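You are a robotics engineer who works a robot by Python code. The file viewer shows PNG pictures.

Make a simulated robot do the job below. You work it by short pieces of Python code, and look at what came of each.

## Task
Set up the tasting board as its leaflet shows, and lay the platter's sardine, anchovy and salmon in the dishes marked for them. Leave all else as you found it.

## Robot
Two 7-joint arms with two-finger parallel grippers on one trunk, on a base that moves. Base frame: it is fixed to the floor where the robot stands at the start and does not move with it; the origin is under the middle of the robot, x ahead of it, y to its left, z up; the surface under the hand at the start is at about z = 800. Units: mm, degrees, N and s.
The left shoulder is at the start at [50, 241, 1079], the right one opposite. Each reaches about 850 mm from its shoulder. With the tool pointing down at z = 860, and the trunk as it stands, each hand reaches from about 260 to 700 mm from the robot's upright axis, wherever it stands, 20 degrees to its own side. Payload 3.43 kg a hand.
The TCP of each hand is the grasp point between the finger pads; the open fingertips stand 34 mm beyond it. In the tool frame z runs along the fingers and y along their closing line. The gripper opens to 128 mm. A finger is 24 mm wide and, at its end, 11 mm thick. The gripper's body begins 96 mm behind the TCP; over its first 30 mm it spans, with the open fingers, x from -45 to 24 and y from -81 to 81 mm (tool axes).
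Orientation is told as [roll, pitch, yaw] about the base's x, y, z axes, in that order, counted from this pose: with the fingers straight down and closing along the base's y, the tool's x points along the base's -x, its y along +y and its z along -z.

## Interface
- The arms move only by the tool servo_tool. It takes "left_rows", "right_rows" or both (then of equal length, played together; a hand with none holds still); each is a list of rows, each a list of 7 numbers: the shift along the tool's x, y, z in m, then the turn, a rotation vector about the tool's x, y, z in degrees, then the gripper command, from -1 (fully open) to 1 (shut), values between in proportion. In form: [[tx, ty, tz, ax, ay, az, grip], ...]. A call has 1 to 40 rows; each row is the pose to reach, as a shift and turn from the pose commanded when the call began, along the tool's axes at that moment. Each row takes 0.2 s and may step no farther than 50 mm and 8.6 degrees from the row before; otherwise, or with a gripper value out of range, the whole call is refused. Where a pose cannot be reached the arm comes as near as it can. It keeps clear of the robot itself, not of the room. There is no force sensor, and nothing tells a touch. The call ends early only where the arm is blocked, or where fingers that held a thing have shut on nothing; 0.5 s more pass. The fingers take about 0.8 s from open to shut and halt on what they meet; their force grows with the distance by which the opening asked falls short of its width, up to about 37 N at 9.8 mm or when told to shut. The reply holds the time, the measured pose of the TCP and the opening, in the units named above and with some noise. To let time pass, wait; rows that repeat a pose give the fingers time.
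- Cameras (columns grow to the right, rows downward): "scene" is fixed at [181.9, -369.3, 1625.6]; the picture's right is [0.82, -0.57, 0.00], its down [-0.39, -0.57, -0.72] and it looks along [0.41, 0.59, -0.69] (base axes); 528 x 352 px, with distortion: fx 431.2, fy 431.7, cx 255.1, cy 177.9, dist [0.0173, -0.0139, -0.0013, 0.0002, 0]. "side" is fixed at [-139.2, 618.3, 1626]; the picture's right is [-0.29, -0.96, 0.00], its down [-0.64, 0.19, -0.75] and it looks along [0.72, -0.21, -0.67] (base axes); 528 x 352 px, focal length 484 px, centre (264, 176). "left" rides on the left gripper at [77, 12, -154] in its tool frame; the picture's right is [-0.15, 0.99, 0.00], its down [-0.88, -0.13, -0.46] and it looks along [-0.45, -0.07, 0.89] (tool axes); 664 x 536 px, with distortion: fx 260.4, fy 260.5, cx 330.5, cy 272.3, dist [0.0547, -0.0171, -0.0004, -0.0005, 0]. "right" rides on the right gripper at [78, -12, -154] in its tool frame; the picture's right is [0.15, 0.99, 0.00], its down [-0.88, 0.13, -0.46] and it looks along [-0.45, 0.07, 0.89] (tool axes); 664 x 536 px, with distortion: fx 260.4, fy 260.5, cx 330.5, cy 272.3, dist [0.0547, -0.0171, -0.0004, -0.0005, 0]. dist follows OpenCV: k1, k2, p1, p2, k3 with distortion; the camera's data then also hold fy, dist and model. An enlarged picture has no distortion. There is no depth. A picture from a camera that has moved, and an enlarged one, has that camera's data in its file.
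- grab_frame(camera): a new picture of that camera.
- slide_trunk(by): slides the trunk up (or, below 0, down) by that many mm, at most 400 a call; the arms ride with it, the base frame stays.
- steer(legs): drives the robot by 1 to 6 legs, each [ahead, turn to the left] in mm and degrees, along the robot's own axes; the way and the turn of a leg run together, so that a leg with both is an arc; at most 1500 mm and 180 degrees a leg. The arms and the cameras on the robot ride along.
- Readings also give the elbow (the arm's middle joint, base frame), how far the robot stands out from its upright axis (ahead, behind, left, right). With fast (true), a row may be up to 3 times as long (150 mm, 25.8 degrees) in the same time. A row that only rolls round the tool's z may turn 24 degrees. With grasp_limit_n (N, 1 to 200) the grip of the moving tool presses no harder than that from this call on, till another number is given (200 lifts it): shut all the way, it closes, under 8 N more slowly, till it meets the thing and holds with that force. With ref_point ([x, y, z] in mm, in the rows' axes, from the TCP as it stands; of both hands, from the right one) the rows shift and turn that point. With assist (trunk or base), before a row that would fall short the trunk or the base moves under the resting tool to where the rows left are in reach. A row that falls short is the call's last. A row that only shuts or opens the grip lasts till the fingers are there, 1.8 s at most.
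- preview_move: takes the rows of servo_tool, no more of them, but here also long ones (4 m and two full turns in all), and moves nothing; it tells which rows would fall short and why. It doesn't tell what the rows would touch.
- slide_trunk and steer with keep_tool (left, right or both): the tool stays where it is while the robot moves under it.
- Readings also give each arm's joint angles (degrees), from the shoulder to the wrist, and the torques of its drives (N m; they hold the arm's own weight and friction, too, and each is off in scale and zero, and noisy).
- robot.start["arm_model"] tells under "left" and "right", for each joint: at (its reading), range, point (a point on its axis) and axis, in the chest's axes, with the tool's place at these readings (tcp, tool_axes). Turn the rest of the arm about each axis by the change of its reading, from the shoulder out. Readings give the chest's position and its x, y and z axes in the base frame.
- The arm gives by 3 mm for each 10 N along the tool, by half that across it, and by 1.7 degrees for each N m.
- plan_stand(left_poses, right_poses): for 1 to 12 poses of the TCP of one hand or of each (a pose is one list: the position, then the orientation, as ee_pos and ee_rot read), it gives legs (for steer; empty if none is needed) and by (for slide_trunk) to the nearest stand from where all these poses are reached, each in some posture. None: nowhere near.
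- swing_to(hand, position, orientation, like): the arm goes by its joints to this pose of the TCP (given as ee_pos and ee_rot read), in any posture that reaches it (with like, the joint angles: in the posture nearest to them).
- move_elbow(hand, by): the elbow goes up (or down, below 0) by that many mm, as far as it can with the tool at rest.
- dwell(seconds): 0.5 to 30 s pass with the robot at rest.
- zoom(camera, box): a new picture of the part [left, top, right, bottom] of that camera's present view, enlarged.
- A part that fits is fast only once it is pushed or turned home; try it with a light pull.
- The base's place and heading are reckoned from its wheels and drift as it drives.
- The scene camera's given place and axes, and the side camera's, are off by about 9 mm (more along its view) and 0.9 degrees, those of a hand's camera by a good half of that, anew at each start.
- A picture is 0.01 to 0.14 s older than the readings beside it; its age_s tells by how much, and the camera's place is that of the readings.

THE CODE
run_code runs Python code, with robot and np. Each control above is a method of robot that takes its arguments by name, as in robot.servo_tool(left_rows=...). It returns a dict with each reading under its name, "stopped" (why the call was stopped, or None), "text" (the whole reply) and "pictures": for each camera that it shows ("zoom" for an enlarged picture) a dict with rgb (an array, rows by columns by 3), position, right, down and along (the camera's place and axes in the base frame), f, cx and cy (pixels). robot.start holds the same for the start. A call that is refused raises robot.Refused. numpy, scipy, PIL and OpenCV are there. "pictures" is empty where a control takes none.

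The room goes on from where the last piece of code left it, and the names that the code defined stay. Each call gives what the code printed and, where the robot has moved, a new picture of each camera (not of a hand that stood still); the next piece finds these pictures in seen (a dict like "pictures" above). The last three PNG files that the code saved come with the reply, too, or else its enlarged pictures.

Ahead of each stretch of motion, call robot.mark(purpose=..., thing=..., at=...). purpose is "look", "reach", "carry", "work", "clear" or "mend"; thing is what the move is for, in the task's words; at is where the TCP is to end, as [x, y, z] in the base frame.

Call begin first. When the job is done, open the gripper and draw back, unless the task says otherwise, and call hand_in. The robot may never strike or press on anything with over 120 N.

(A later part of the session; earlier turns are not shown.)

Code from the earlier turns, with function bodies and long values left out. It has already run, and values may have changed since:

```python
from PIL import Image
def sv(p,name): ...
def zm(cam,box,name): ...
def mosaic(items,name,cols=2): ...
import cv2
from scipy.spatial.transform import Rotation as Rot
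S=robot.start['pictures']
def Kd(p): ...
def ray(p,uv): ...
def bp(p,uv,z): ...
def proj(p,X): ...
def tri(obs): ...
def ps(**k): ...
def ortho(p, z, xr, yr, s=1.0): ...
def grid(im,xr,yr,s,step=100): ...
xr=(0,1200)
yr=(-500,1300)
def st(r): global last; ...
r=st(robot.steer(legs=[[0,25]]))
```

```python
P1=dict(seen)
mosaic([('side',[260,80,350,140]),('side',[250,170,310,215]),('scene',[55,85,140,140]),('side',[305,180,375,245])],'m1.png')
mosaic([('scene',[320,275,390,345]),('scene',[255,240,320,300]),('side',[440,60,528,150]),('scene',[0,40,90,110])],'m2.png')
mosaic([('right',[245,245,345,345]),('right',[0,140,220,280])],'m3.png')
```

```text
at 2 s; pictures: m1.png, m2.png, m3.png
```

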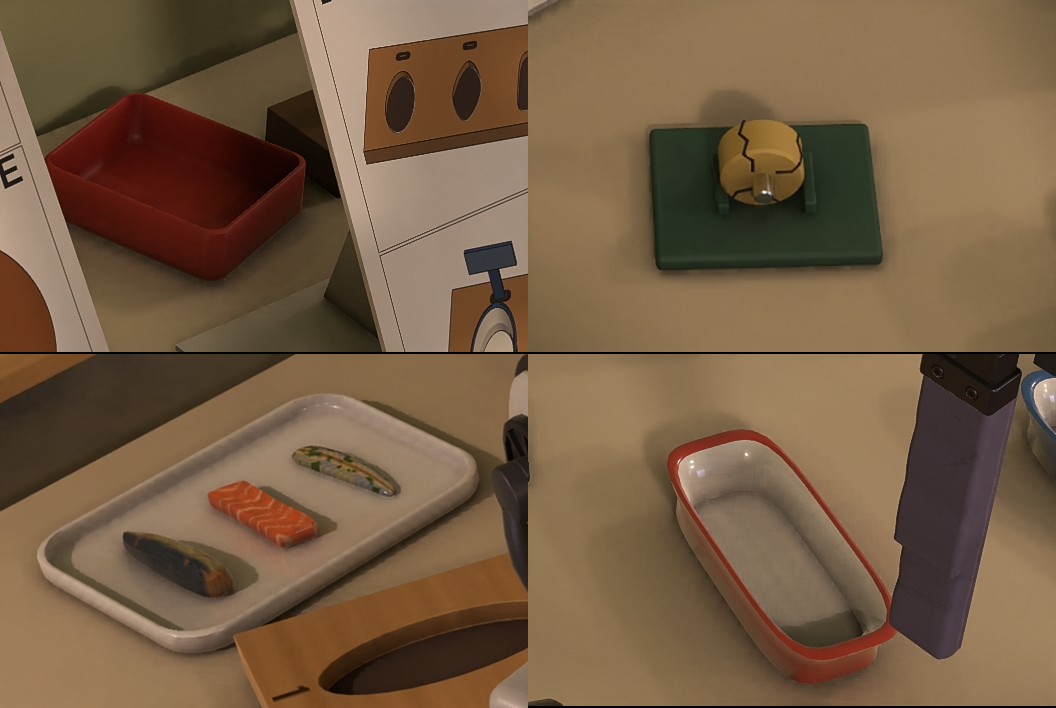

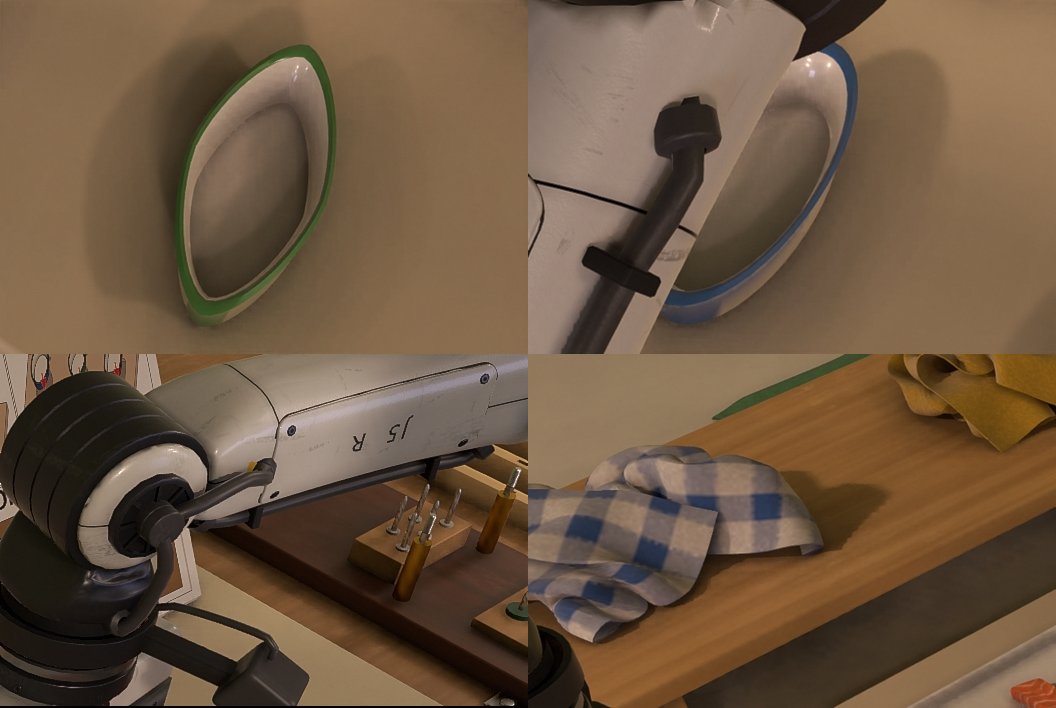

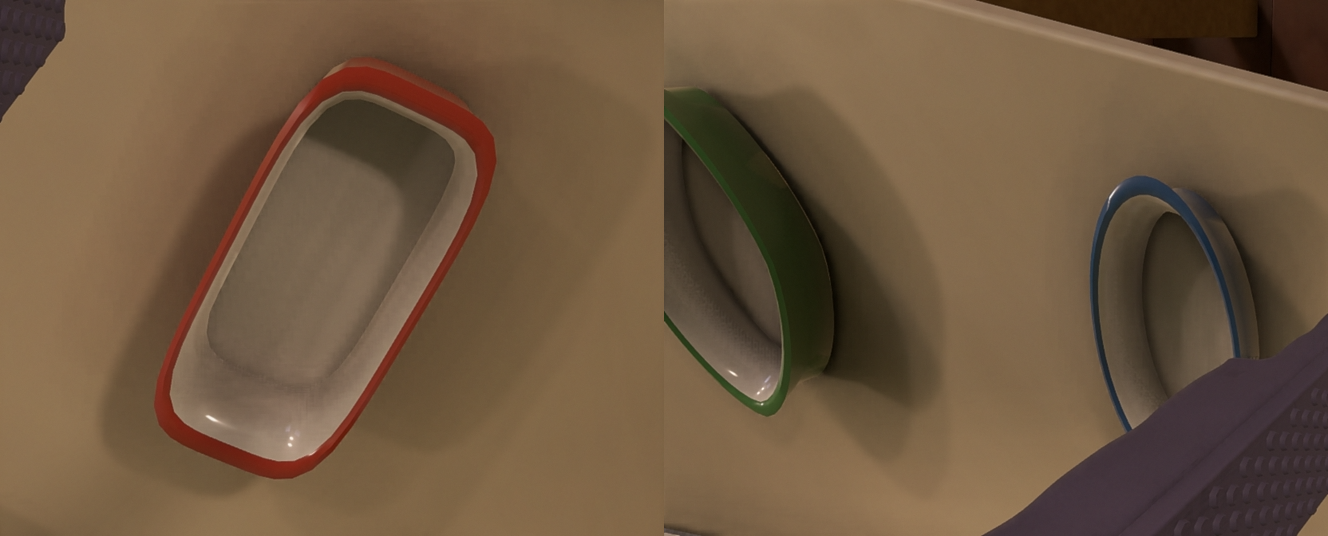

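```python
from scipy.optimize import least_squares
AM=robot.start['arm_model']
R0=np.diag([-1.,1,-1])
def Rof(rpy): return Rot.from_euler('xyz',rpy,degrees=True).as_matrix()@R0
def rpyof(R): return Rot.from_matrix(R@R0.T).as_euler('xyz',degrees=True)
def rodr(a,t):
    Kx=np.array([[0,-a[2],a[1]],[a[2],0,-a[0]],[-a[1],a[0],0]])
    return np.eye(3)+np.sin(t)*Kx+(1-np.cos(t))*Kx@Kx
_M={h:dict(P=np.array(AM[h]['point']),A=np.array([np.array(a)/np.linalg.norm(a) for a in AM[h]['axis']]),q0=np.array(AM[h]['at']),lim=np.array(AM[h]['range']),tcp=np.array(AM[h]['tcp']),T=Rot.from_matrix(np.array(AM[h]['tool_axes']).T).as_matrix()) for h in AM}
def fk(h,q):
    m=_M[h];R=np.eye(3);t=np.zeros(3);pts=[]
    for i in range(7):
        pts.append(R@m['P'][i]+t)
        Ri=rodr(m['A'][i],np.radians(q[i]-m['q0'][i]))
        t=R@(m['P'][i]-Ri@m['P'][i])+t;R=R@Ri
    return R@m['tcp']+t,R@m['T'],np.array(pts)
def chestT(stand):
    x,y,hd,z=stand
    return Rot.from_euler('z',hd,degrees=True).as_matrix(),np.array([x,y,z],float)
def fkw(h,q,stand):
    Rc,tc=chestT(stand);p,R,pts=fk(h,q);return Rc@p+tc,Rc@R,pts@Rc.T+tc
def ik(h,pos,R,stand,q0,w=0.02,margin=3):
    lim=_M[h]['lim'];q0=np.clip(q0,lim[:,0]+margin+.1,lim[:,1]-margin-.1)
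    def f(q):
        p,Rq,_=fkw(h,q,stand)
        return np.r_[p-pos,np.degrees(Rot.from_matrix(R.T@Rq).as_rotvec())*4,w*(q-q0)]
    s=least_squares(f,q0,bounds=(lim[:,0]+margin,lim[:,1]-margin),max_nfev=60)
    return s.x,np.linalg.norm(s.fun[:6])
def curstand(r=None):
    r=r or last
    return [r['chest position'][0],r['chest position'][1],r['robot x, y, heading'][2],r['chest position'][2]]
for h in ['left','right']:
    p,R,pts=fkw(h,last[h+'_joint angles'],curstand());print(p,rpyof(R),last[h+'_ee_pos'],pts[3],last[h+'_elbow'])
print(last['text'])
s=P1['side']
print('block corner',[bp(s,(305.5,98),z) for z in (820,840)],bp(s,(317.5,113.5),795))
print('tray',bp(s,(296,127.5),795),bp(s,(283,96),825),bp(s,(312,107),825))
print('table back',bp(s,(310,86),795),bp(s,(78,177),795))
print('leaf top right',tri([(S['scene'],(527,172)),(S['side'],(425,19))]),bp(s,(425,19),1058),bp(s,(305,60),1058))
print('leaf foot',bp(s,(290,139),795),bp(s,(335,176),795))
print('table',bp(S['right'],(50,247),795),bp(P1['left'],(624,283),795))
```

```text
[139.3 511.6 973.1] [-0.1  0.  25.1] [138.4, 512.1, 972.5] [-160.2  513.8 1181.9] [-158.2, 515.6, 1183.9]
[ 387.7  210.2 1000.5] [ 0.  -0.  25.1] [387.2, 209.8, 1000.2] [ 388.8  -90.6 1244.3] [386.3, -90.2, 1246.5]
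time_s: 2.0
left_ee_pos: [138.4, 512.1, 972.5]
left_ee_rot: [0.0, 0.0, 25.0]
left_finger_gap: 128.0
left_joint angles: [-1.6, 108.5, 15.3, 115.5, 112.6, -93.7, 29.0]
left_joint torques: [7.36, 8.79, 6.47, -2.83, 0.02, 0.05, -0.04]
left_elbow: [-158.2, 515.6, 1183.9]
right_ee_pos: [387.2, 209.8, 1000.2]
right_ee_rot: [0.0, 0.1, 25.1]
right_finger_gap: 128.0
right_joint angles: [123.1, 4.6, -105.1, 78.5, -55.3, 86.3, -111.7]
right_joint torques: [11.51, 2.58, 4.79, -4.16, 0.23, -0.1, 0.45]
right_elbow: [386.3, -90.2, 1246.5]
trunk travel left (down, up): [-250.0, 151.0]
robot x, y, heading: [-1.9, 2.4, 25.1]
stands out: [484.0, 280.0, 604.0, 310.0]
chest position: [0.7, 0.1, 1079.1]
chest axes: [[0.9059, 0.4236, 0.0], [-0.4236, 0.9059, -0.0002], [-0.0001, 0.0001, 1.0]]
block corner [array([1034.9,  134.4,  820. ]), array([1005.8,  146.4,  840. ])] [980.2 114.6 795. ]
tray [931.1 200.7 795. ] [1057.9  199.4  825. ] [976.1 136.  825. ]
table back [1134.7   80.3  795. ] [888.2 811.2 795. ]
leaf top right (array([ 948.3, -166.6, 1065.4]), [4.1285466213079856, 4.128546621308276]) [ 971.6 -181.  1058. ] [ 846.9  219.8 1058. ]
leaf foot [884.  235.4 795. ] [701.9 175.1 795. ]
table [ 564.1 -358.3  795. ] [124.8 941.  795. ]
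at 2 s; pictures: none, as the robot has not moved
```

```python
e0=np.array([564.1,-358.3]);e1=np.array([124.8,941.]);et=(e1-e0)/np.linalg.norm(e1-e0);en=np.array([et[1],-et[0]]);ed=en@e0
print(en*100,ed,np.degrees(np.arctan2(en[1],en[0])))
def endof(legs):
    x,y,h=last['robot x, y, heading']
    for a,t in legs:
        n=50
        for i in range(n):
            h+=t/n/2;x+=a/n*np.cos(np.radians(h));y+=a/n*np.sin(np.radians(h));h+=t/n/2
    return np.array([x,y,h,ed-en@[x,y]])
def ps(**k):
    r=robot.plan_stand(**k)
    print(r['legs'],r['by'], endof(r['legs']) if r['legs'] is not None else None)
ps(right_poses=[[1000,60,860,0,0,90]])
ps(right_poses=[[1040,60,860,0,0,90]])
ps(right_poses=[[1070,60,860,0,0,90]])
ps(right_poses=[[1100,60,860,0,0,90]])
ps(right_poses=[[1000,60,860,0,0,90],[547,711,880,0,0,90]])
ps(right_poses=[[1000,60,860,0,0,90],[1000,60,1150,0,0,90],[529,469,880,0,0,90]])
ps(left_poses=[[1000,60,860,0,0,-90],[547,711,880,0,0,-90]])
ps(left_poses=[[1000,60,860,0,0,-90]])
mosaic([('scene',[0,200,200,352]),('left',[0,0,300,200])],'m1.png')
```

```text
[94.7 32. ] 419.62127305759043 18.680659181191224
[[0.0, -45.0], [318.2, 0.0], [0.0, 135.0]] -100.0 [ 297.3 -105.9  115.1  171.9]
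[[0.0, -45.0], [318.2, 0.0], [0.0, 135.0]] -100.0 [ 297.3 -105.9  115.1  171.9]
None None None
None None None
None None None
None None None
None None None
[[0.0, -45.0], [318.2, 0.0], [0.0, -45.0]] -100.0 [ 297.3 -105.9  -64.9  171.9]
at 2 s; pictures: scene, side, m1.png
```

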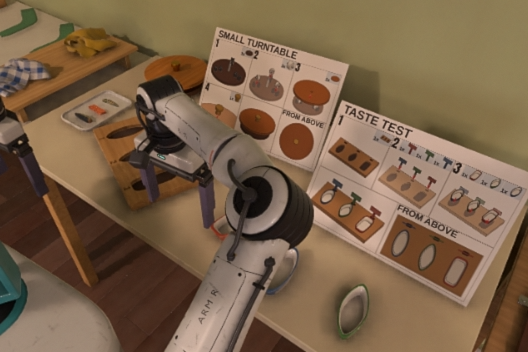

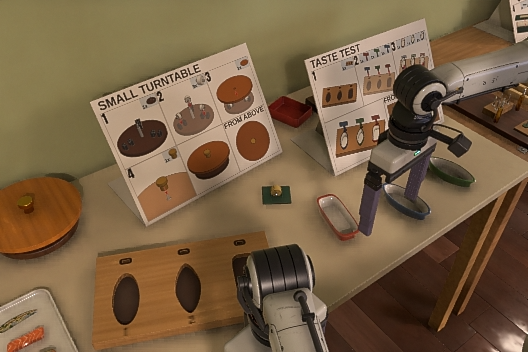

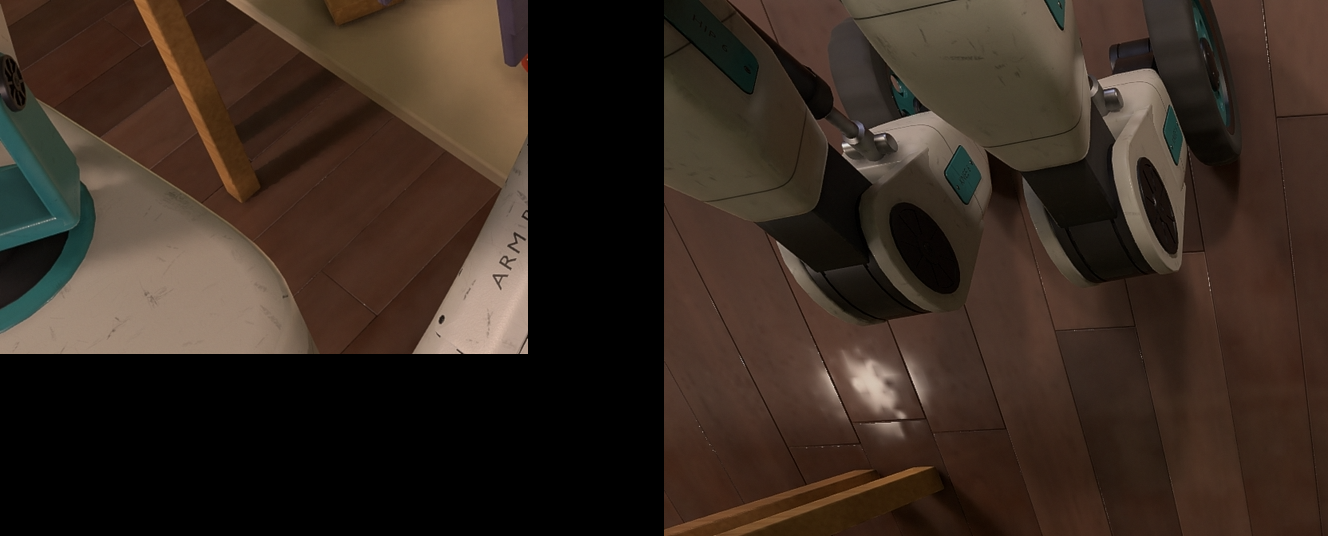

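```python
from scipy.spatial.transform import Slerp
CMD={}
def sync(r=None,hands=('left','right')):
    r=r or last
    for h in hands: CMD[h]=(np.array(r[h+'_ee_pos'],float),Rof(r[h+'_ee_rot']))
GR={'left':-1.0,'right':-1.0}
def g_of(mm): return float(np.clip(1-2*mm/128.,-1,1))
def path(h,wps,v=45,w=7.5,blend=40,ease=True):
    # wps: list of (pos, rpy or R or None, gap mm or None); returns list of (pos,R,grip)
    P=[CMD[h][0]];Rs=[CMD[h][1]];G=[GR[h]]
    for p,r,g in wps:
        P.append(np.array(p,float) if p is not None else P[-1])
        Rs.append(Rs[-1] if r is None else (np.array(r) if np.ndim(r)==2 else Rof(r)))
        G.append(G[-1] if g is None else g_of(g))
    P=np.array(P);RR=Rot.from_matrix(Rs)
    L=[max(np.linalg.norm(P[i+1]-P[i])/v,np.degrees((RR[i].inv()*RR[i+1]).magnitude())/w,1e-3) for i in range(len(P)-1)]
    T=np.r_[0,np.cumsum(L)];sl=Slerp(T,RR)
    def at(t):
        t=float(np.clip(t,0,T[-1]));return np.array([np.interp(t,T,P[:,k]) for k in range(3)]),sl(t),float(np.interp(t,T,G))
    def sm(t):
        for i in range(1,len(T)-1):
            b=min(blend/v,L[i-1]/2,L[i]/2)
            if b>0 and abs(t-T[i])<b:
                u=(t-T[i]+b)/(2*b);a=at(T[i]-b);m=at(T[i]);c=at(T[i]+b)
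                r1=a[1]*Rot.from_rotvec((a[1].inv()*m[1]).as_rotvec()*u);r2=m[1]*Rot.from_rotvec((m[1].inv()*c[1]).as_rotvec()*u)
                return (1-u)**2*a[0]+2*u*(1-u)*m[0]+u*u*c[0],r1*Rot.from_rotvec((r1.inv()*r2).as_rotvec()*u),at(t)[2]
        return at(t)
    n=1
    while True:
        wt=np.ones(n)
        if ease and n>=3: wt[0]=.5;wt[-1]=.4
        if ease and n>=6: wt[1]=.85;wt[-2]=.75
        if wt.sum()>=T[-1]: break
        n+=1
    ts=np.cumsum(wt)/wt.sum()*T[-1]
    return [(a,b.as_matrix(),c) for a,b,c in map(sm,ts)]
def rows_of(h,pl):
    p0,Rr=CMD[h]
    return [[*map(float,Rr.T@(p-p0)/1000),*map(float,np.degrees(Rot.from_matrix(Rr.T@R).as_rotvec())),float(g)] for p,R,g in pl]
def prev(h,wps,**k):
    pl=path(h,wps,**k)
    if len(pl)>40: pl=pl[::-1][::2][::-1]
    r=robot.preview_move(**{h+'_rows':rows_of(h,pl)});print(len(pl),r['text']);return r
def go(h,wps,hold=0,extra={},**k):
    pl=path(h,wps,**k);pl+= [pl[-1]]*hold
    while pl:
        ch,pl=pl[:40],pl[40:]
        r=robot.servo_tool(**{h+'_rows':rows_of(h,ch)},**extra)
        CMD[h]=ch[-1][:2];GR[h]=ch[-1][2]
        if r['stopped']: break
    sh(r,h)
    if r['stopped']: print(r['text']);sync(r,[h])
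    return r
def sh(r,h):
    global last
    last=r
    print(h,'t',r['time_s'],'stop',r['stopped'],'pos',r[h+'_ee_pos'],'rot',r[h+'_ee_rot'],'gap',r[h+'_finger_gap'],'err',np.array(r[h+'_ee_pos'])-CMD[h][0],'\n  q',r[h+'_joint angles'],'tau',r[h+'_joint torques'],'elbow',r[h+'_elbow'],'chest',r['chest position'])
def simq(h,pl,stand,q):
    out=[]
    for p,R,g in pl:
        q,e=ik(h,p,R,stand,q,w=0.05);out.append((q,e,fkw(h,q,stand)[2]))
    return out
sync()
stand=[0.7+190*np.cos(np.radians(25.1)),190*np.sin(np.radians(25.1)),25.1,1229]
q=np.array(last['right_joint angles'])
for yaw in (25,60,110):
  for pos in ([830,130,1150],[850,140,1150],[860,100,1150]):
    qq,e=ik('right',np.array(pos),Rof([0,0,yaw]),stand,q);print(yaw,pos,qq,round(e,1),fkw('right',qq,stand)[2][3])
```

```text
25 [830, 130, 1150] [ 113.1   17.3 -113.4   39.6  -63.8   97.1 -160.5] 0.0 [ 605.9  -65.3 1340. ]
25 [850, 140, 1150] [ 106.1    8.8  -96.9   19.5  -80.5  103.4 -169. ] 0.8 [ 601.9  -15.4 1312.5]
25 [860, 100, 1150] [ 107.8   16.4 -101.5   27.6  -76.4  102.2 -169. ] 0.2 [ 611.8  -56.1 1317.9]
60 [830, 130, 1150] [ 102.9   29.4  -83.8   66.2  -90.   101.8 -169. ] 55.3 [ 624.1 -123.  1293.5]
60 [850, 140, 1150] [ 103.9   27.6  -86.6   63.2  -90.    98.7 -169. ] 66.7 [ 623.1 -113.9 1298.3]
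60 [860, 100, 1150] [ 104.6   33.1  -87.8   67.5  -90.    98.6 -169. ] 73.2 [ 622.  -143.7 1298.1]
110 [830, 130, 1150] [ 139.6   25.1 -144.   108.1  -93.7   47.3 -169. ] 181.2 [ 550.4 -142.  1436.2]
110 [850, 140, 1150] [ 137.6   24.2 -144.   104.7  -95.1   46.  -169. ] 187.1 [ 556.  -134.8 1430.5]
110 [860, 100, 1150] [ 137.7   29.  -144.   106.7  -98.3   49.3 -169. ] 192.6 [ 559.1 -159.4 1423. ]
at 2 s; pictures: none, as the robot has not moved
```

```python
robot.mark(purpose='look',thing='signs behind the leaflet',at=[795,165,1155])
r=st(robot.steer(legs=[[180,0]]))
r=st(robot.slide_trunk(by=145))
sync()
print(r['text'])
prev('right',[([795,165,1155],[0,0,-45],None)])
```

```text
stopped None; time_s 3.7; left_ee_pos [298.7, 586.1, 973.3]; left_ee_rot [0.0, 0.0, 25.1]; left_finger_gap 128.0; right_ee_pos [546.4, 285.5, 1000.3]; right_ee_rot [0.0, 0.1, 25.2]; right_finger_gap 128.0; robot x, y, heading [158.8, 75.0, 25.1]; chest position [160.7, 75.0, 1079.4]; 
stopped None; time_s 6.1; left_ee_pos [299.7, 587.5, 1117.3]; left_ee_rot [0.0, 0.1, 25.2]; left_finger_gap 128.0; right_ee_pos [547.9, 286.0, 1145.8]; right_ee_rot [0.0, 0.1, 25.2]; right_finger_gap 128.0; robot x, y, heading [158.9, 74.7, 25.4]; chest position [159.8, 75.3, 1224.2]; 
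time_s: 6.1
left_ee_pos: [299.7, 587.5, 1117.3]
left_ee_rot: [0.0, 0.1, 25.2]
left_finger_gap: 128.0
left_joint angles: [-1.7, 108.5, 15.3, 115.5, 112.5, -93.7, 29.1]
left_joint torques: [8.16, 8.77, 6.72, -2.77, 0.17, -0.02, -0.05]
left_elbow: [0.4, 587.4, 1326.3]
right_ee_pos: [547.9, 286.0, 1145.8]
right_ee_rot: [0.0, 0.1, 25.2]
right_finger_gap: 128.0
right_joint angles: [123.0, 4.7, -105.0, 78.6, -55.4, 86.4, -111.6]
right_joint torques: [12.38, 2.87, 5.19, -4.23, 0.27, -0.05, 0.44]
right_elbow: [550.3, -13.6, 1389.9]
trunk travel left (down, up): [-395.0, 6.0]
robot x, y, heading: [158.9, 74.7, 25.4]
stands out: [485.0, 280.0, 604.0, 311.0]
chest position: [159.8, 75.3, 1224.2]
chest axes: [[0.905, 0.4255, -0.0001], [-0.4255, 0.905, 0.0], [0.0001, 0.0001, 1.0]]
11 every row is in reach
at 6 s; pictures: scene, right, left, side
```

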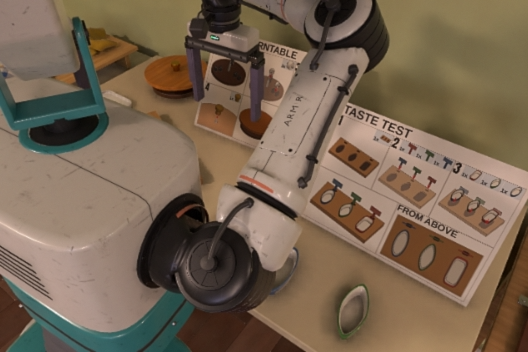

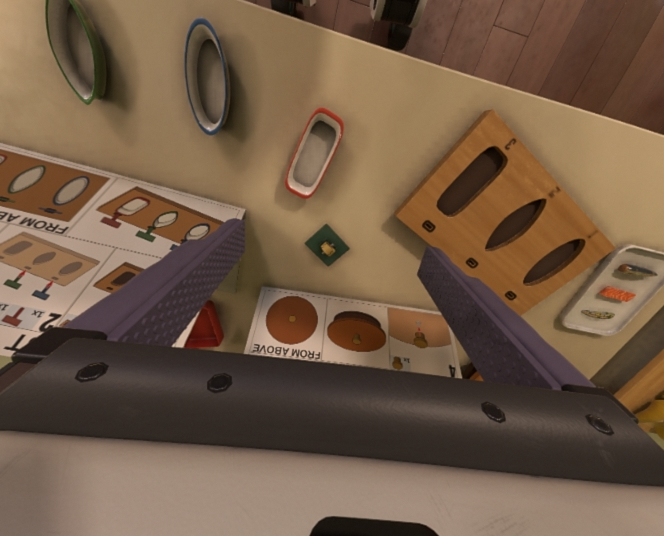

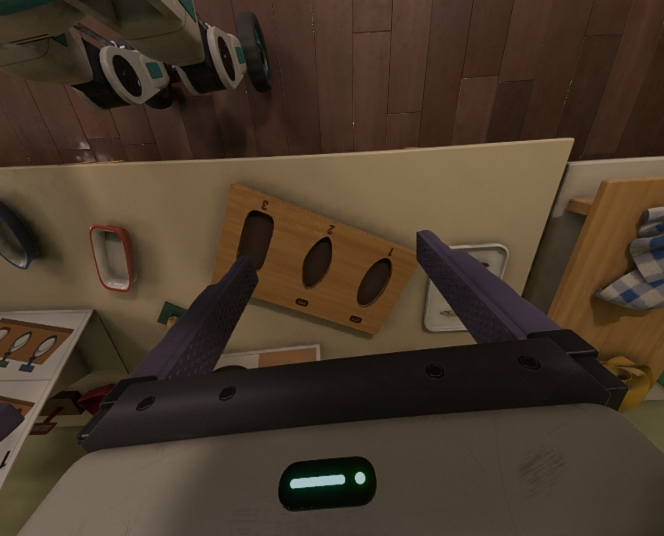

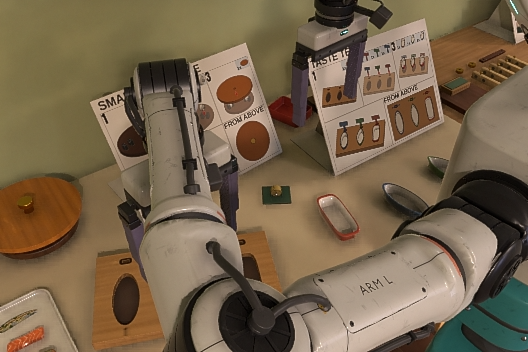

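```python
P2=dict(seen); R2=last
Z2={}
Z2['rack']=zm('left',[15,375,115,455],'z1.png')
Z2['boardL']=zm('left',[205,170,425,345],'z2.png')
Z2['boardR']=zm('right',[385,100,625,330],'z3.png')
Z2['platR']=robot.zoom(camera='right',box=[545,235,664,345])['pictures']['zoom']
Z2['dishR']=robot.zoom(camera='right',box=[30,0,250,150])['pictures']['zoom']
Z2['redR']=robot.zoom(camera='right',box=[255,100,385,275])['pictures']['zoom']
Z2['redL']=robot.zoom(camera='left',box=[70,215,200,335])['pictures']['zoom']
```

```text
at 6 s; pictures: z1.png, z2.png, z3.png
```

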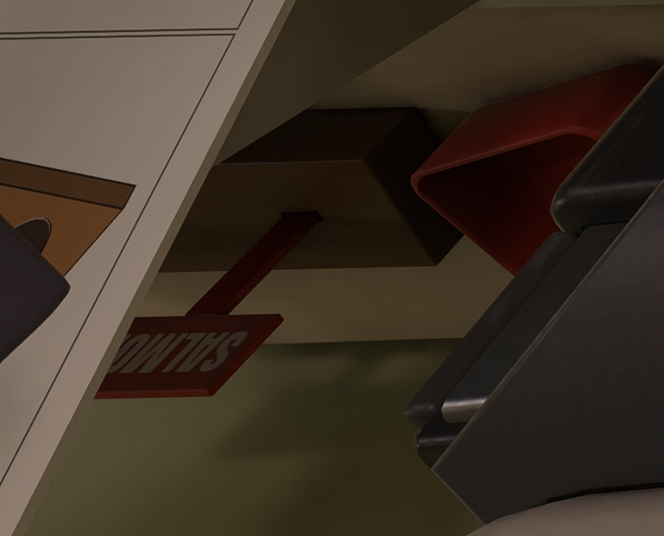

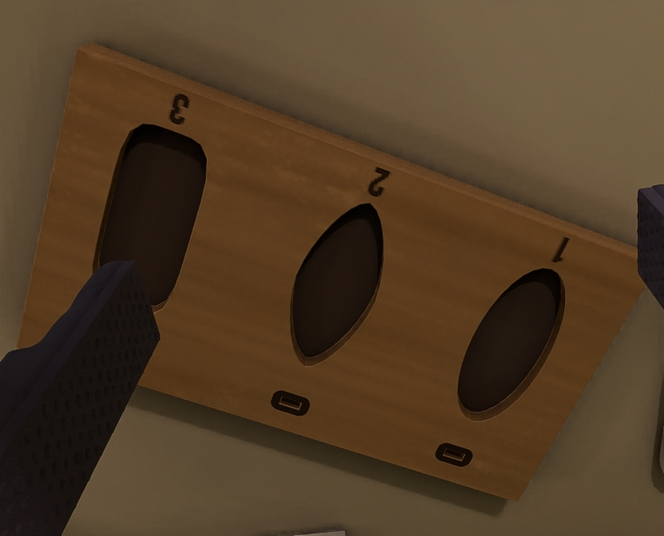

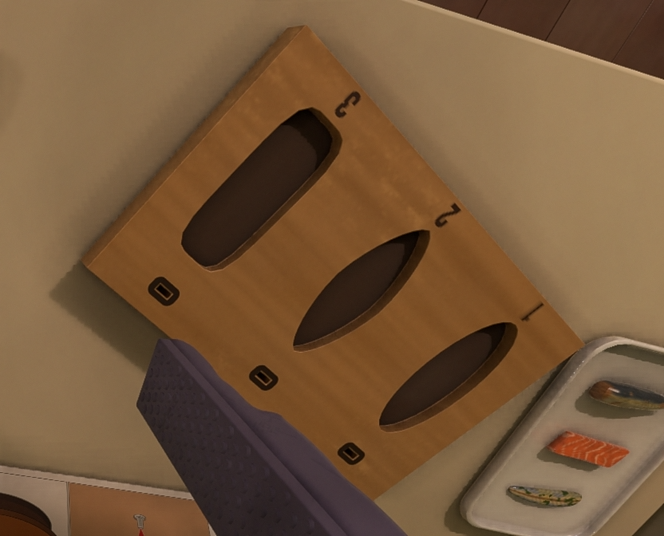

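```python
r=go('right',[([795,165,1155],[0,0,-45],None)])
P3=dict(r['pictures']);R3=r
print(P3.keys())
pr=robot.grab_frame(camera='right')['pictures']['right']
P3['right']=pr
print(proj(pr,[[1000,60,860],[1030,-100,860]]))
```

```text
right t 8.8 stop None pos [794.1, 164.1, 1153.9] rot [0.0, 0.2, -45.0] gap 128.0 err [-0.9 -0.9 -1.1] 
  q [116.0, 11.9, -119.5, 39.6, -56.1, 95.6, -87.0] tau [15.95, 0.45, 2.67, -3.68, 0.13, -0.24, 0.51] elbow [580.0, -45.8, 1348.4] chest [159.7, 75.3, 1224.3]
dict_keys([])
[[348.9 305.4]
 [298.7 349.6]]
at 9 s; pictures: scene, right, side
```

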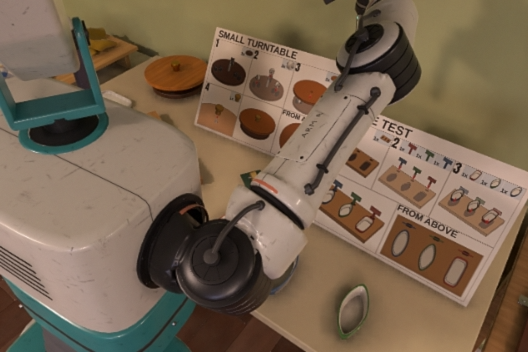

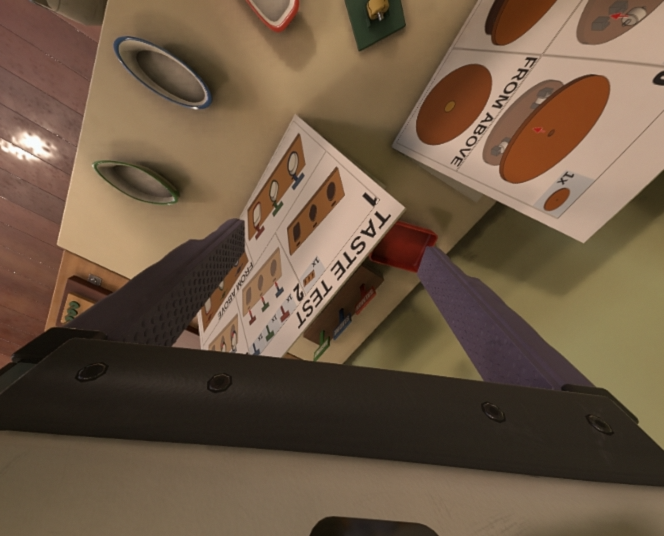

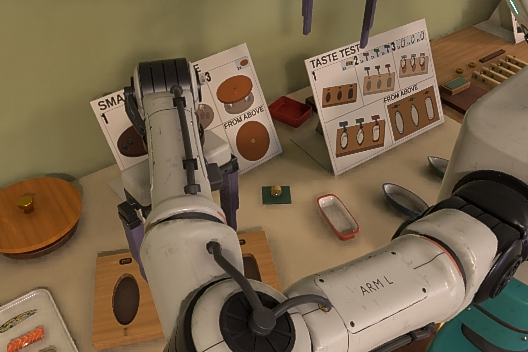

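```python
Z3={}
Z3['rack']=zm('right',[290,265,400,370],'z1.png')
Z3['mid']=zm('right',[270,100,600,370],'z2.png')
Z3['dish']=zm('right',[70,20,250,215],'z3.png')
Z3['rackL']=robot.zoom(camera='left',box=[15,375,115,455])['pictures']['zoom']
```

```text
at 9 s; pictures: z1.png, z2.png, z3.png
```

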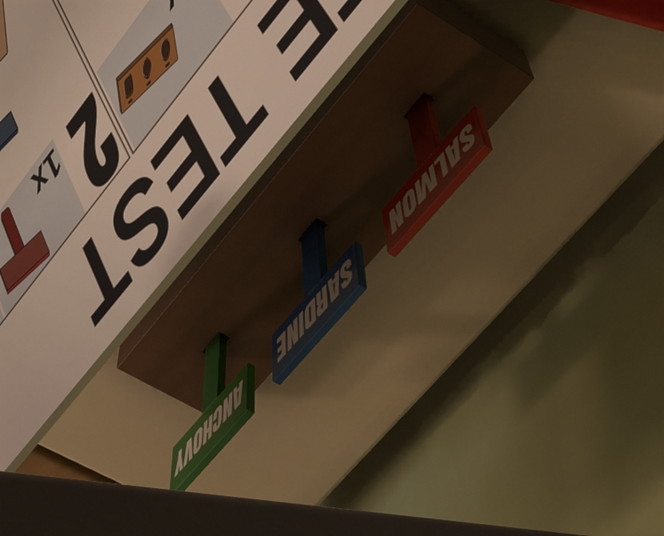

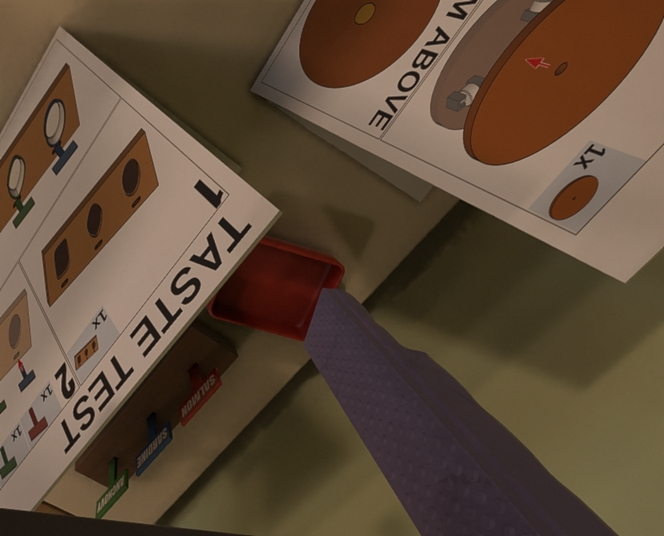

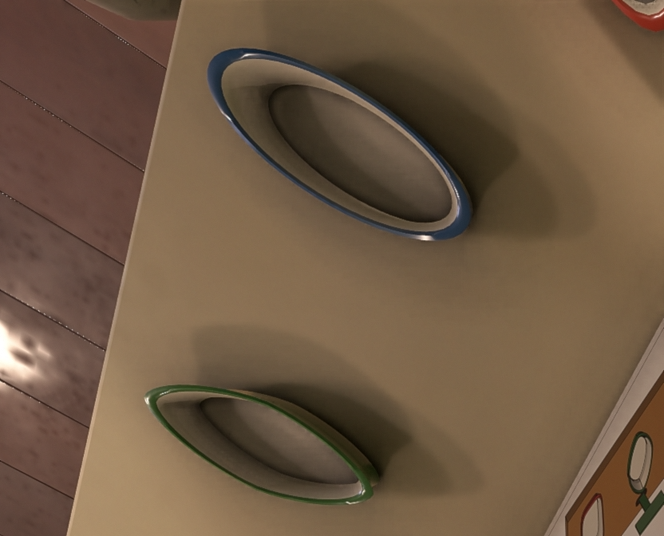

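```python
import time
t0=time.time()
for i in range(4):
    r=robot.grab_frame(camera='right');p=r['pictures']['right']
    print(list(r.keys()) if i==0 else '',r.get('time_s'),r.get('right_ee_pos'),r.get('right_ee_rot'),p['position'],p['along']*100,p['right']*100)
print(time.time()-t0)
Z3['fa']=zm('right',[170,200,280,290],'z1.png')
Z3['fb']=zm('right',[400,230,510,320],'z2.png')
for k in ['fa','fb','rack']: print({a:b for a,b in Z3[k].items() if a!='rgb'})
```

```text
['stopped', 'text', 'taken', 'pictures'] None None None [ 731.3  212.6 1308.2] [ 36.6 -27.2 -89. ] [59.9 80.1  0.1]
 None None None [ 731.3  212.6 1308.2] [ 36.6 -27.2 -89. ] [59.9 80.1  0.1]
 None None None [ 731.3  212.6 1308.2] [ 36.6 -27.2 -89. ] [59.9 80.1  0.1]
 None None None [ 731.3  212.6 1308.2] [ 36.6 -27.2 -89. ] [59.9 80.1  0.1]
2.4146175384521484
{'position': array([ 731.3,  212.6, 1308.2]), 'right': array([0.6, 0.8, 0. ]), 'down': array([ 0.7, -0.5,  0.5]), 'along': array([ 0.4, -0.3, -0.9]), 'f': 1562.1, 'cx': 954.8, 'cy': 430.4, 'age_s': 0.049}
{'position': array([ 731.3,  212.6, 1308.2]), 'right': array([0.6, 0.8, 0. ]), 'down': array([ 0.7, -0.5,  0.5]), 'along': array([ 0.4, -0.3, -0.9]), 'f': 1559.3, 'cx': -401.8, 'cy': 251.9, 'age_s': 0.049}
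{'position': array([ 731.3,  212.6, 1308.2]), 'right': array([0.6, 0.8, 0. ]), 'down': array([ 0.7, -0.5,  0.5]), 'along': array([ 0.4, -0.3, -0.9]), 'f': 1339.3, 'cx': 257.8, 'cy': 37.3, 'age_s': 0.049}
at 9 s; pictures: z1.png, z2.png
```

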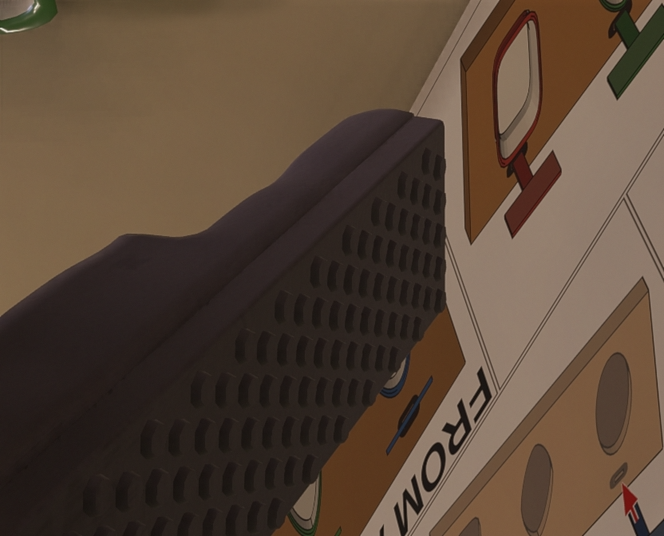

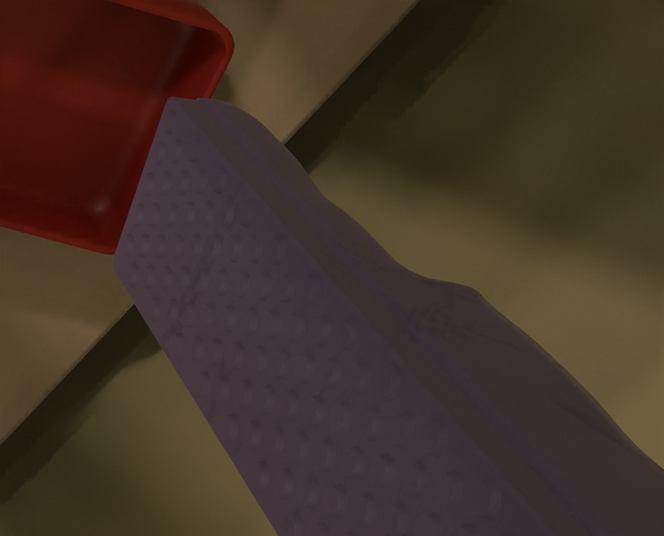

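```python
np.set_printoptions(precision=2,suppress=True,linewidth=160)
def camR(p): return Rot.from_matrix(np.array([p['right'],p['down'],p['along']],float).T).as_matrix()
def mount(p,r,h):
    Rt=Rof(r[h+'_ee_rot']);return Rt.T@(np.array(p['position'])-r[h+'_ee_pos']),Rt.T@camR(p)
R1={'left_ee_pos':[138.4,512.1,972.5],'left_ee_rot':[0,0,25.0],'right_ee_pos':[387.2,209.8,1000.2],'right_ee_rot':[0,0.1,25.1]}
for h in ['right','left']:
    for P,r in [(S,robot.start),(P1,R1),(P2,R2),(P3,R3)]:
        if h in P:
            t,R=mount(P[h],r,h);print(h,t,np.degrees(Rot.from_matrix(R).as_rotvec()))
def hires(cam,box,scale=3):
    W,H=(664,536) if cam in('left','right') else (528,352)
    tw,th=W/scale,H/scale
    nx=max(1,int(np.ceil((box[2]-box[0]-tw)/(tw*0.9)-1e-6))+1);ny=max(1,int(np.ceil((box[3]-box[1]-th)/(th*0.9)-1e-6))+1)
    tiles=[]
    for j in range(ny):
        for i in range(nx):
            x0=np.clip(box[0]+(box[2]-box[0]-tw)*(i/(nx-1) if nx>1 else .5),0,W-tw);y0=np.clip(box[1]+(box[3]-box[1]-th)*(j/(ny-1) if ny>1 else .5),0,H-th)
            tiles.append(robot.zoom(camera=cam,box=[int(x0),int(y0),int(x0+tw),int(y0+th)])['pictures']['zoom'])
    f=float(np.mean([t['f'] for t in tiles]))
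    x0=min(-t['cx']/t['f'] for t in tiles);y0=min(-t['cy']/t['f'] for t in tiles)
    x1=max((t['rgb'].shape[1]-t['cx'])/t['f'] for t in tiles);y1=max((t['rgb'].shape[0]-t['cy'])/t['f'] for t in tiles)
    Wo,Ho=int(round((x1-x0)*f)),int(round((y1-y0)*f));cx,cy=-x0*f,-y0*f
    out=np.zeros((Ho,Wo,3),'uint8')
    for t in tiles:
        s=f/t['f'];A=np.array([[s,0,cx-s*t['cx']],[0,s,cy-s*t['cy']]])
        im=np.asarray(t['rgb']).astype('uint8')
        w=cv2.warpAffine(im,A,(Wo,Ho),flags=cv2.INTER_CUBIC,borderMode=cv2.BORDER_REPLICATE);m=cv2.warpAffine(np.ones(im.shape[:2],'uint8'),A,(Wo,Ho),flags=cv2.INTER_NEAREST)
        out[m>0]=w[m>0]
    p={k:tiles[0][k] for k in['position','right','down','along']};p.update(rgb=out,f=f,cx=cx,cy=cy)
    return p
H3={'right':hires('right',[0,0,664,400],3),'left':hires('left',[0,110,664,470],3),'side':hires('side',[0,0,528,352],3),'scene':hires('scene',[130,0,528,352],3)}
for k,v in H3.items(): print(k,v['rgb'].shape,v['f'])
sv(H3['right'],'z1.png');sv(H3['left'],'z2.png')
Rt=Rof(R3['right_ee_rot']);pt=np.array(R3['right_ee_pos'])
for k,y in (('fa',-64),('fb',64)): print(proj(Z3[k],[pt+Rt@[12,y,34],pt+Rt@[-12,y,34]]))
```

```text
right [  75.53  -10.5  -151.93] [-22.21 -19.19  80.  ]
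right [  77.65  -11.02 -153.66] [-22.35 -19.38  80.  ]
right [  77.53  -11.06 -152.86] [-22.4  -19.36  79.98]
right [  79.24  -10.11 -154.02] [-22.53 -19.45  80.13]
left [  76.78   11.03 -155.5 ] [-20.01 -23.33  96.41]
left [  77.57   11.12 -155.6 ] [-20.13 -23.26  96.29]
left [  79.48   12.52 -154.86] [-20.1  -23.19  96.32]
right (1197, 1974, 3) 795.6999999999998
left (1078, 1974, 3) 796.6416666666668
side (1054, 1582, 3) 1448.65
scene (1058, 1194, 3) 1297.3749999999998
[[446.81 156.25]
 [447.7  331.71]]
[[ 87.84 114.46]
 [ 37.76 275.68]]
at 9 s; pictures: z1.png, z2.png
```

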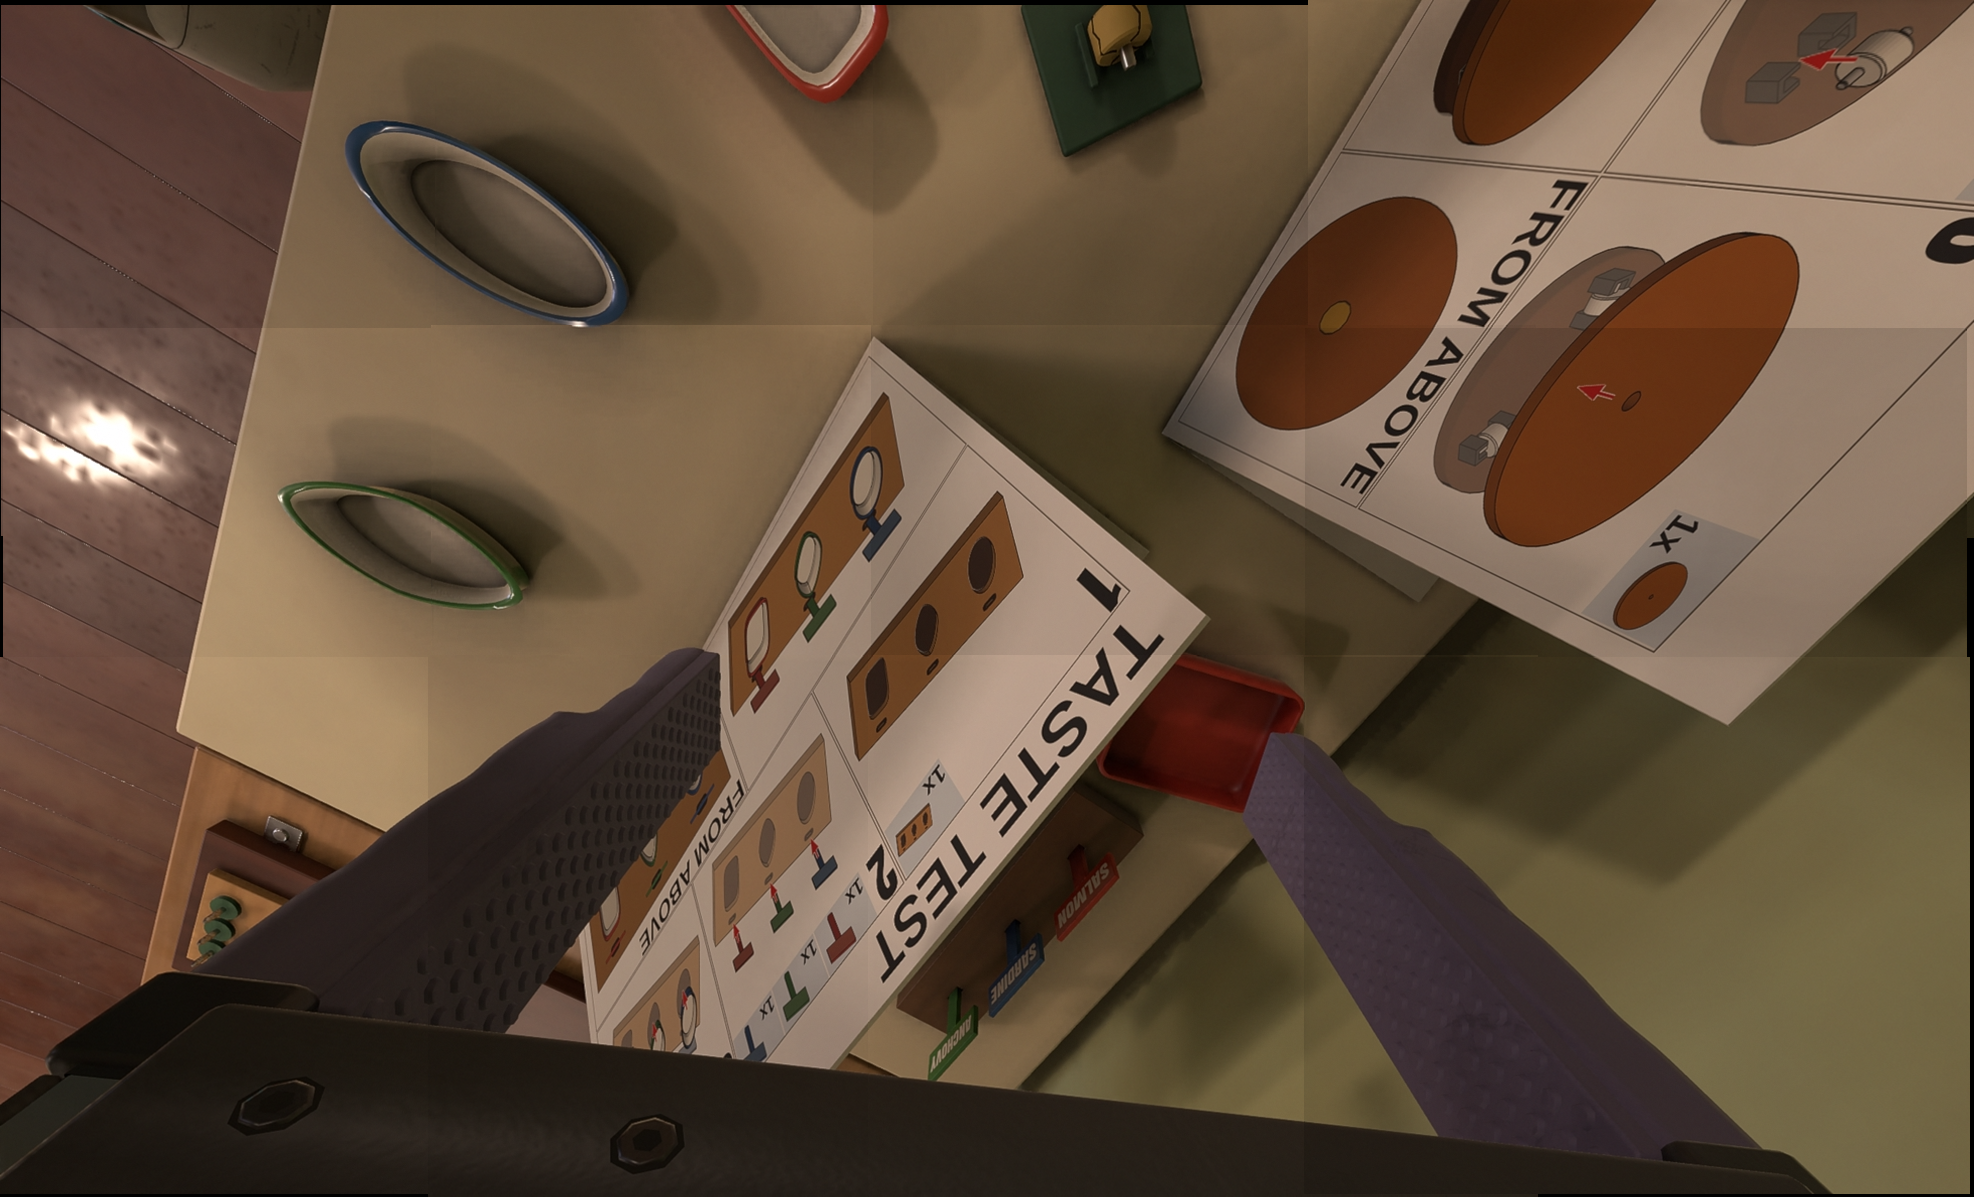

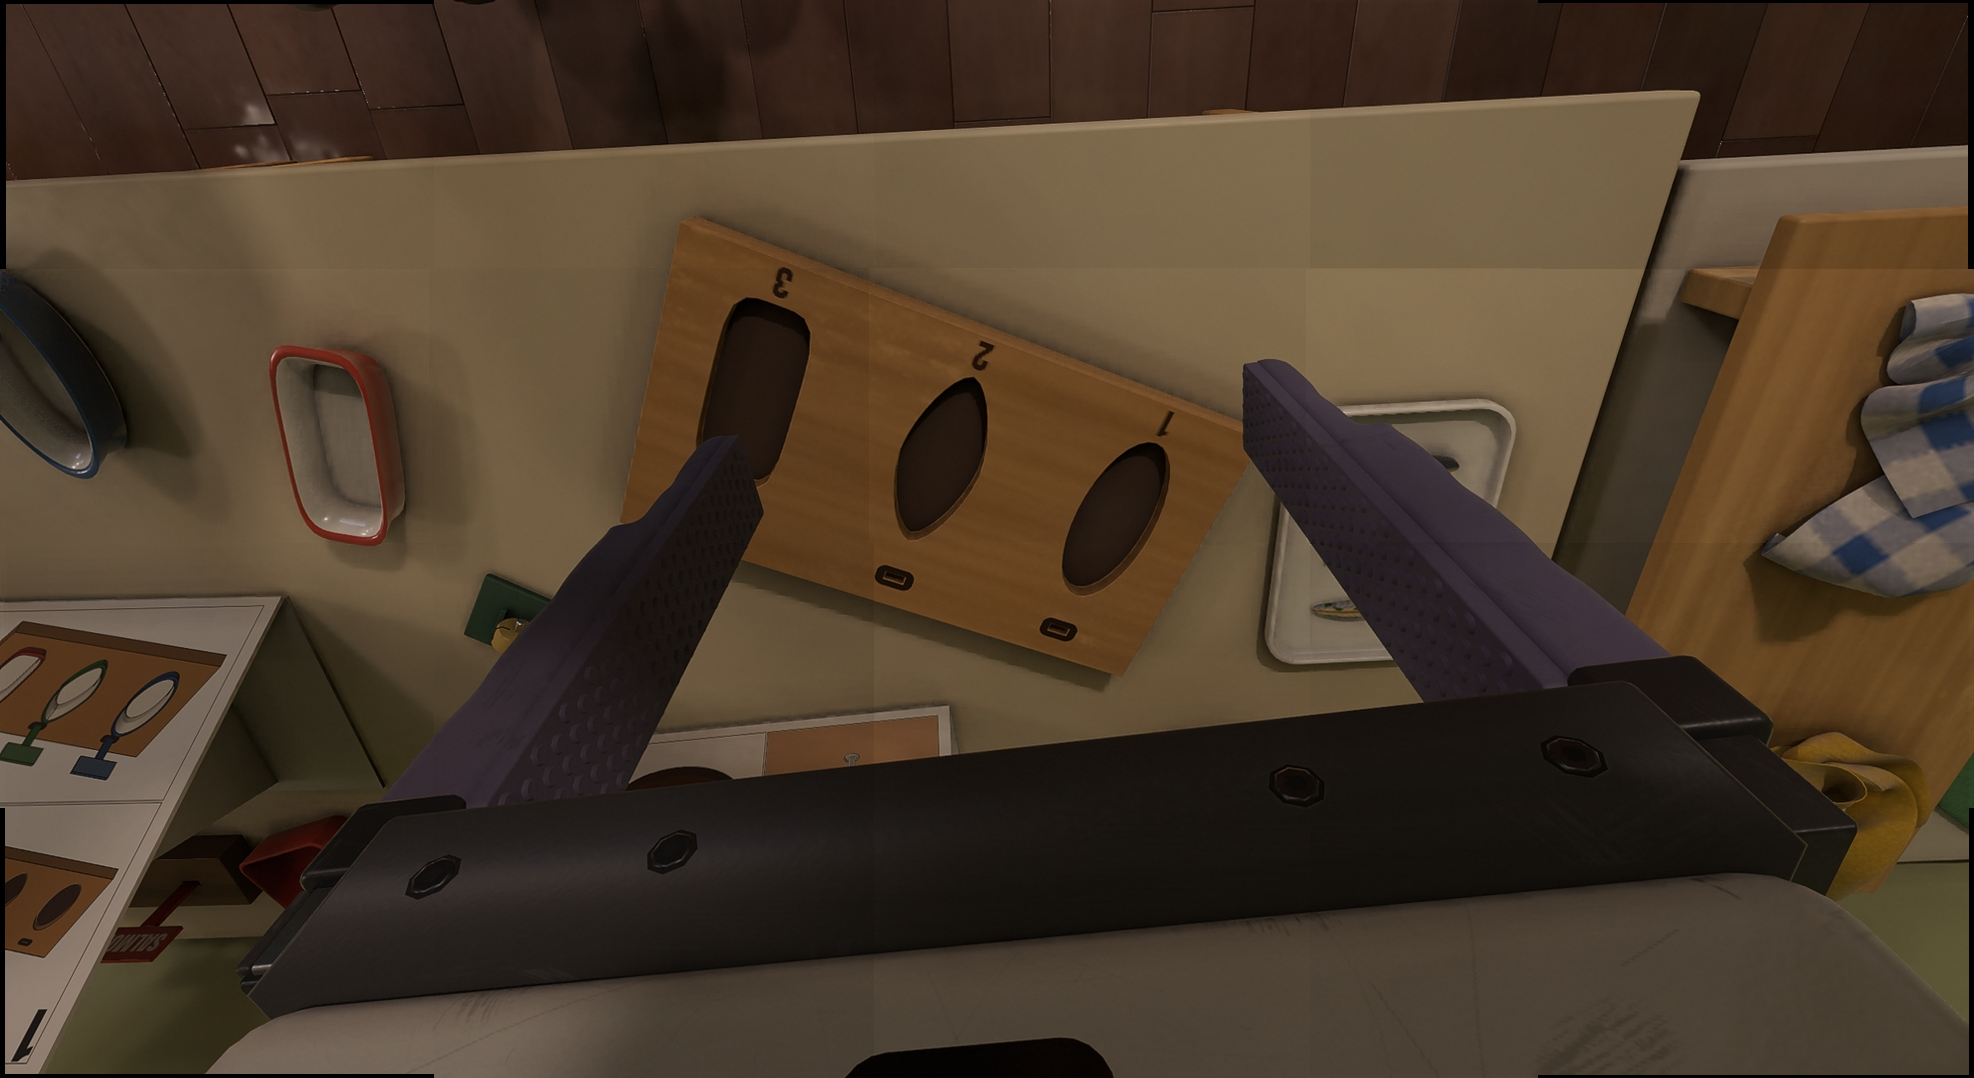

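```python
sv(H3['side'],'z1.png');sv(H3['scene'],'z2.png')
def up(p,s,box=None):
    K,d=Kd(p);H,W=p['rgb'].shape[:2];box=box or [0,0,W,H]
    Kn=np.array([[K[0,0]*s,0,(K[0,2]-box[0])*s],[0,K[0,0]*s,(K[1,2]-box[1])*s],[0,0,1]])
    m=cv2.initUndistortRectifyMap(K,d,None,Kn,(int((box[2]-box[0])*s),int((box[3]-box[1])*s)),cv2.CV_32FC1)
    q={k:p[k] for k in['position','right','down','along']};q.update(rgb=cv2.remap(np.asarray(p['rgb']).astype('uint8'),*m,cv2.INTER_CUBIC),f=Kn[0,0],cx=Kn[0,2],cy=Kn[1,2]);return q
U2=up(P2['right'],3,[0,0,664,380]);sv(U2,'z3.png')
```

```text
at 9 s; pictures: z1.png, z2.png, z3.png
```

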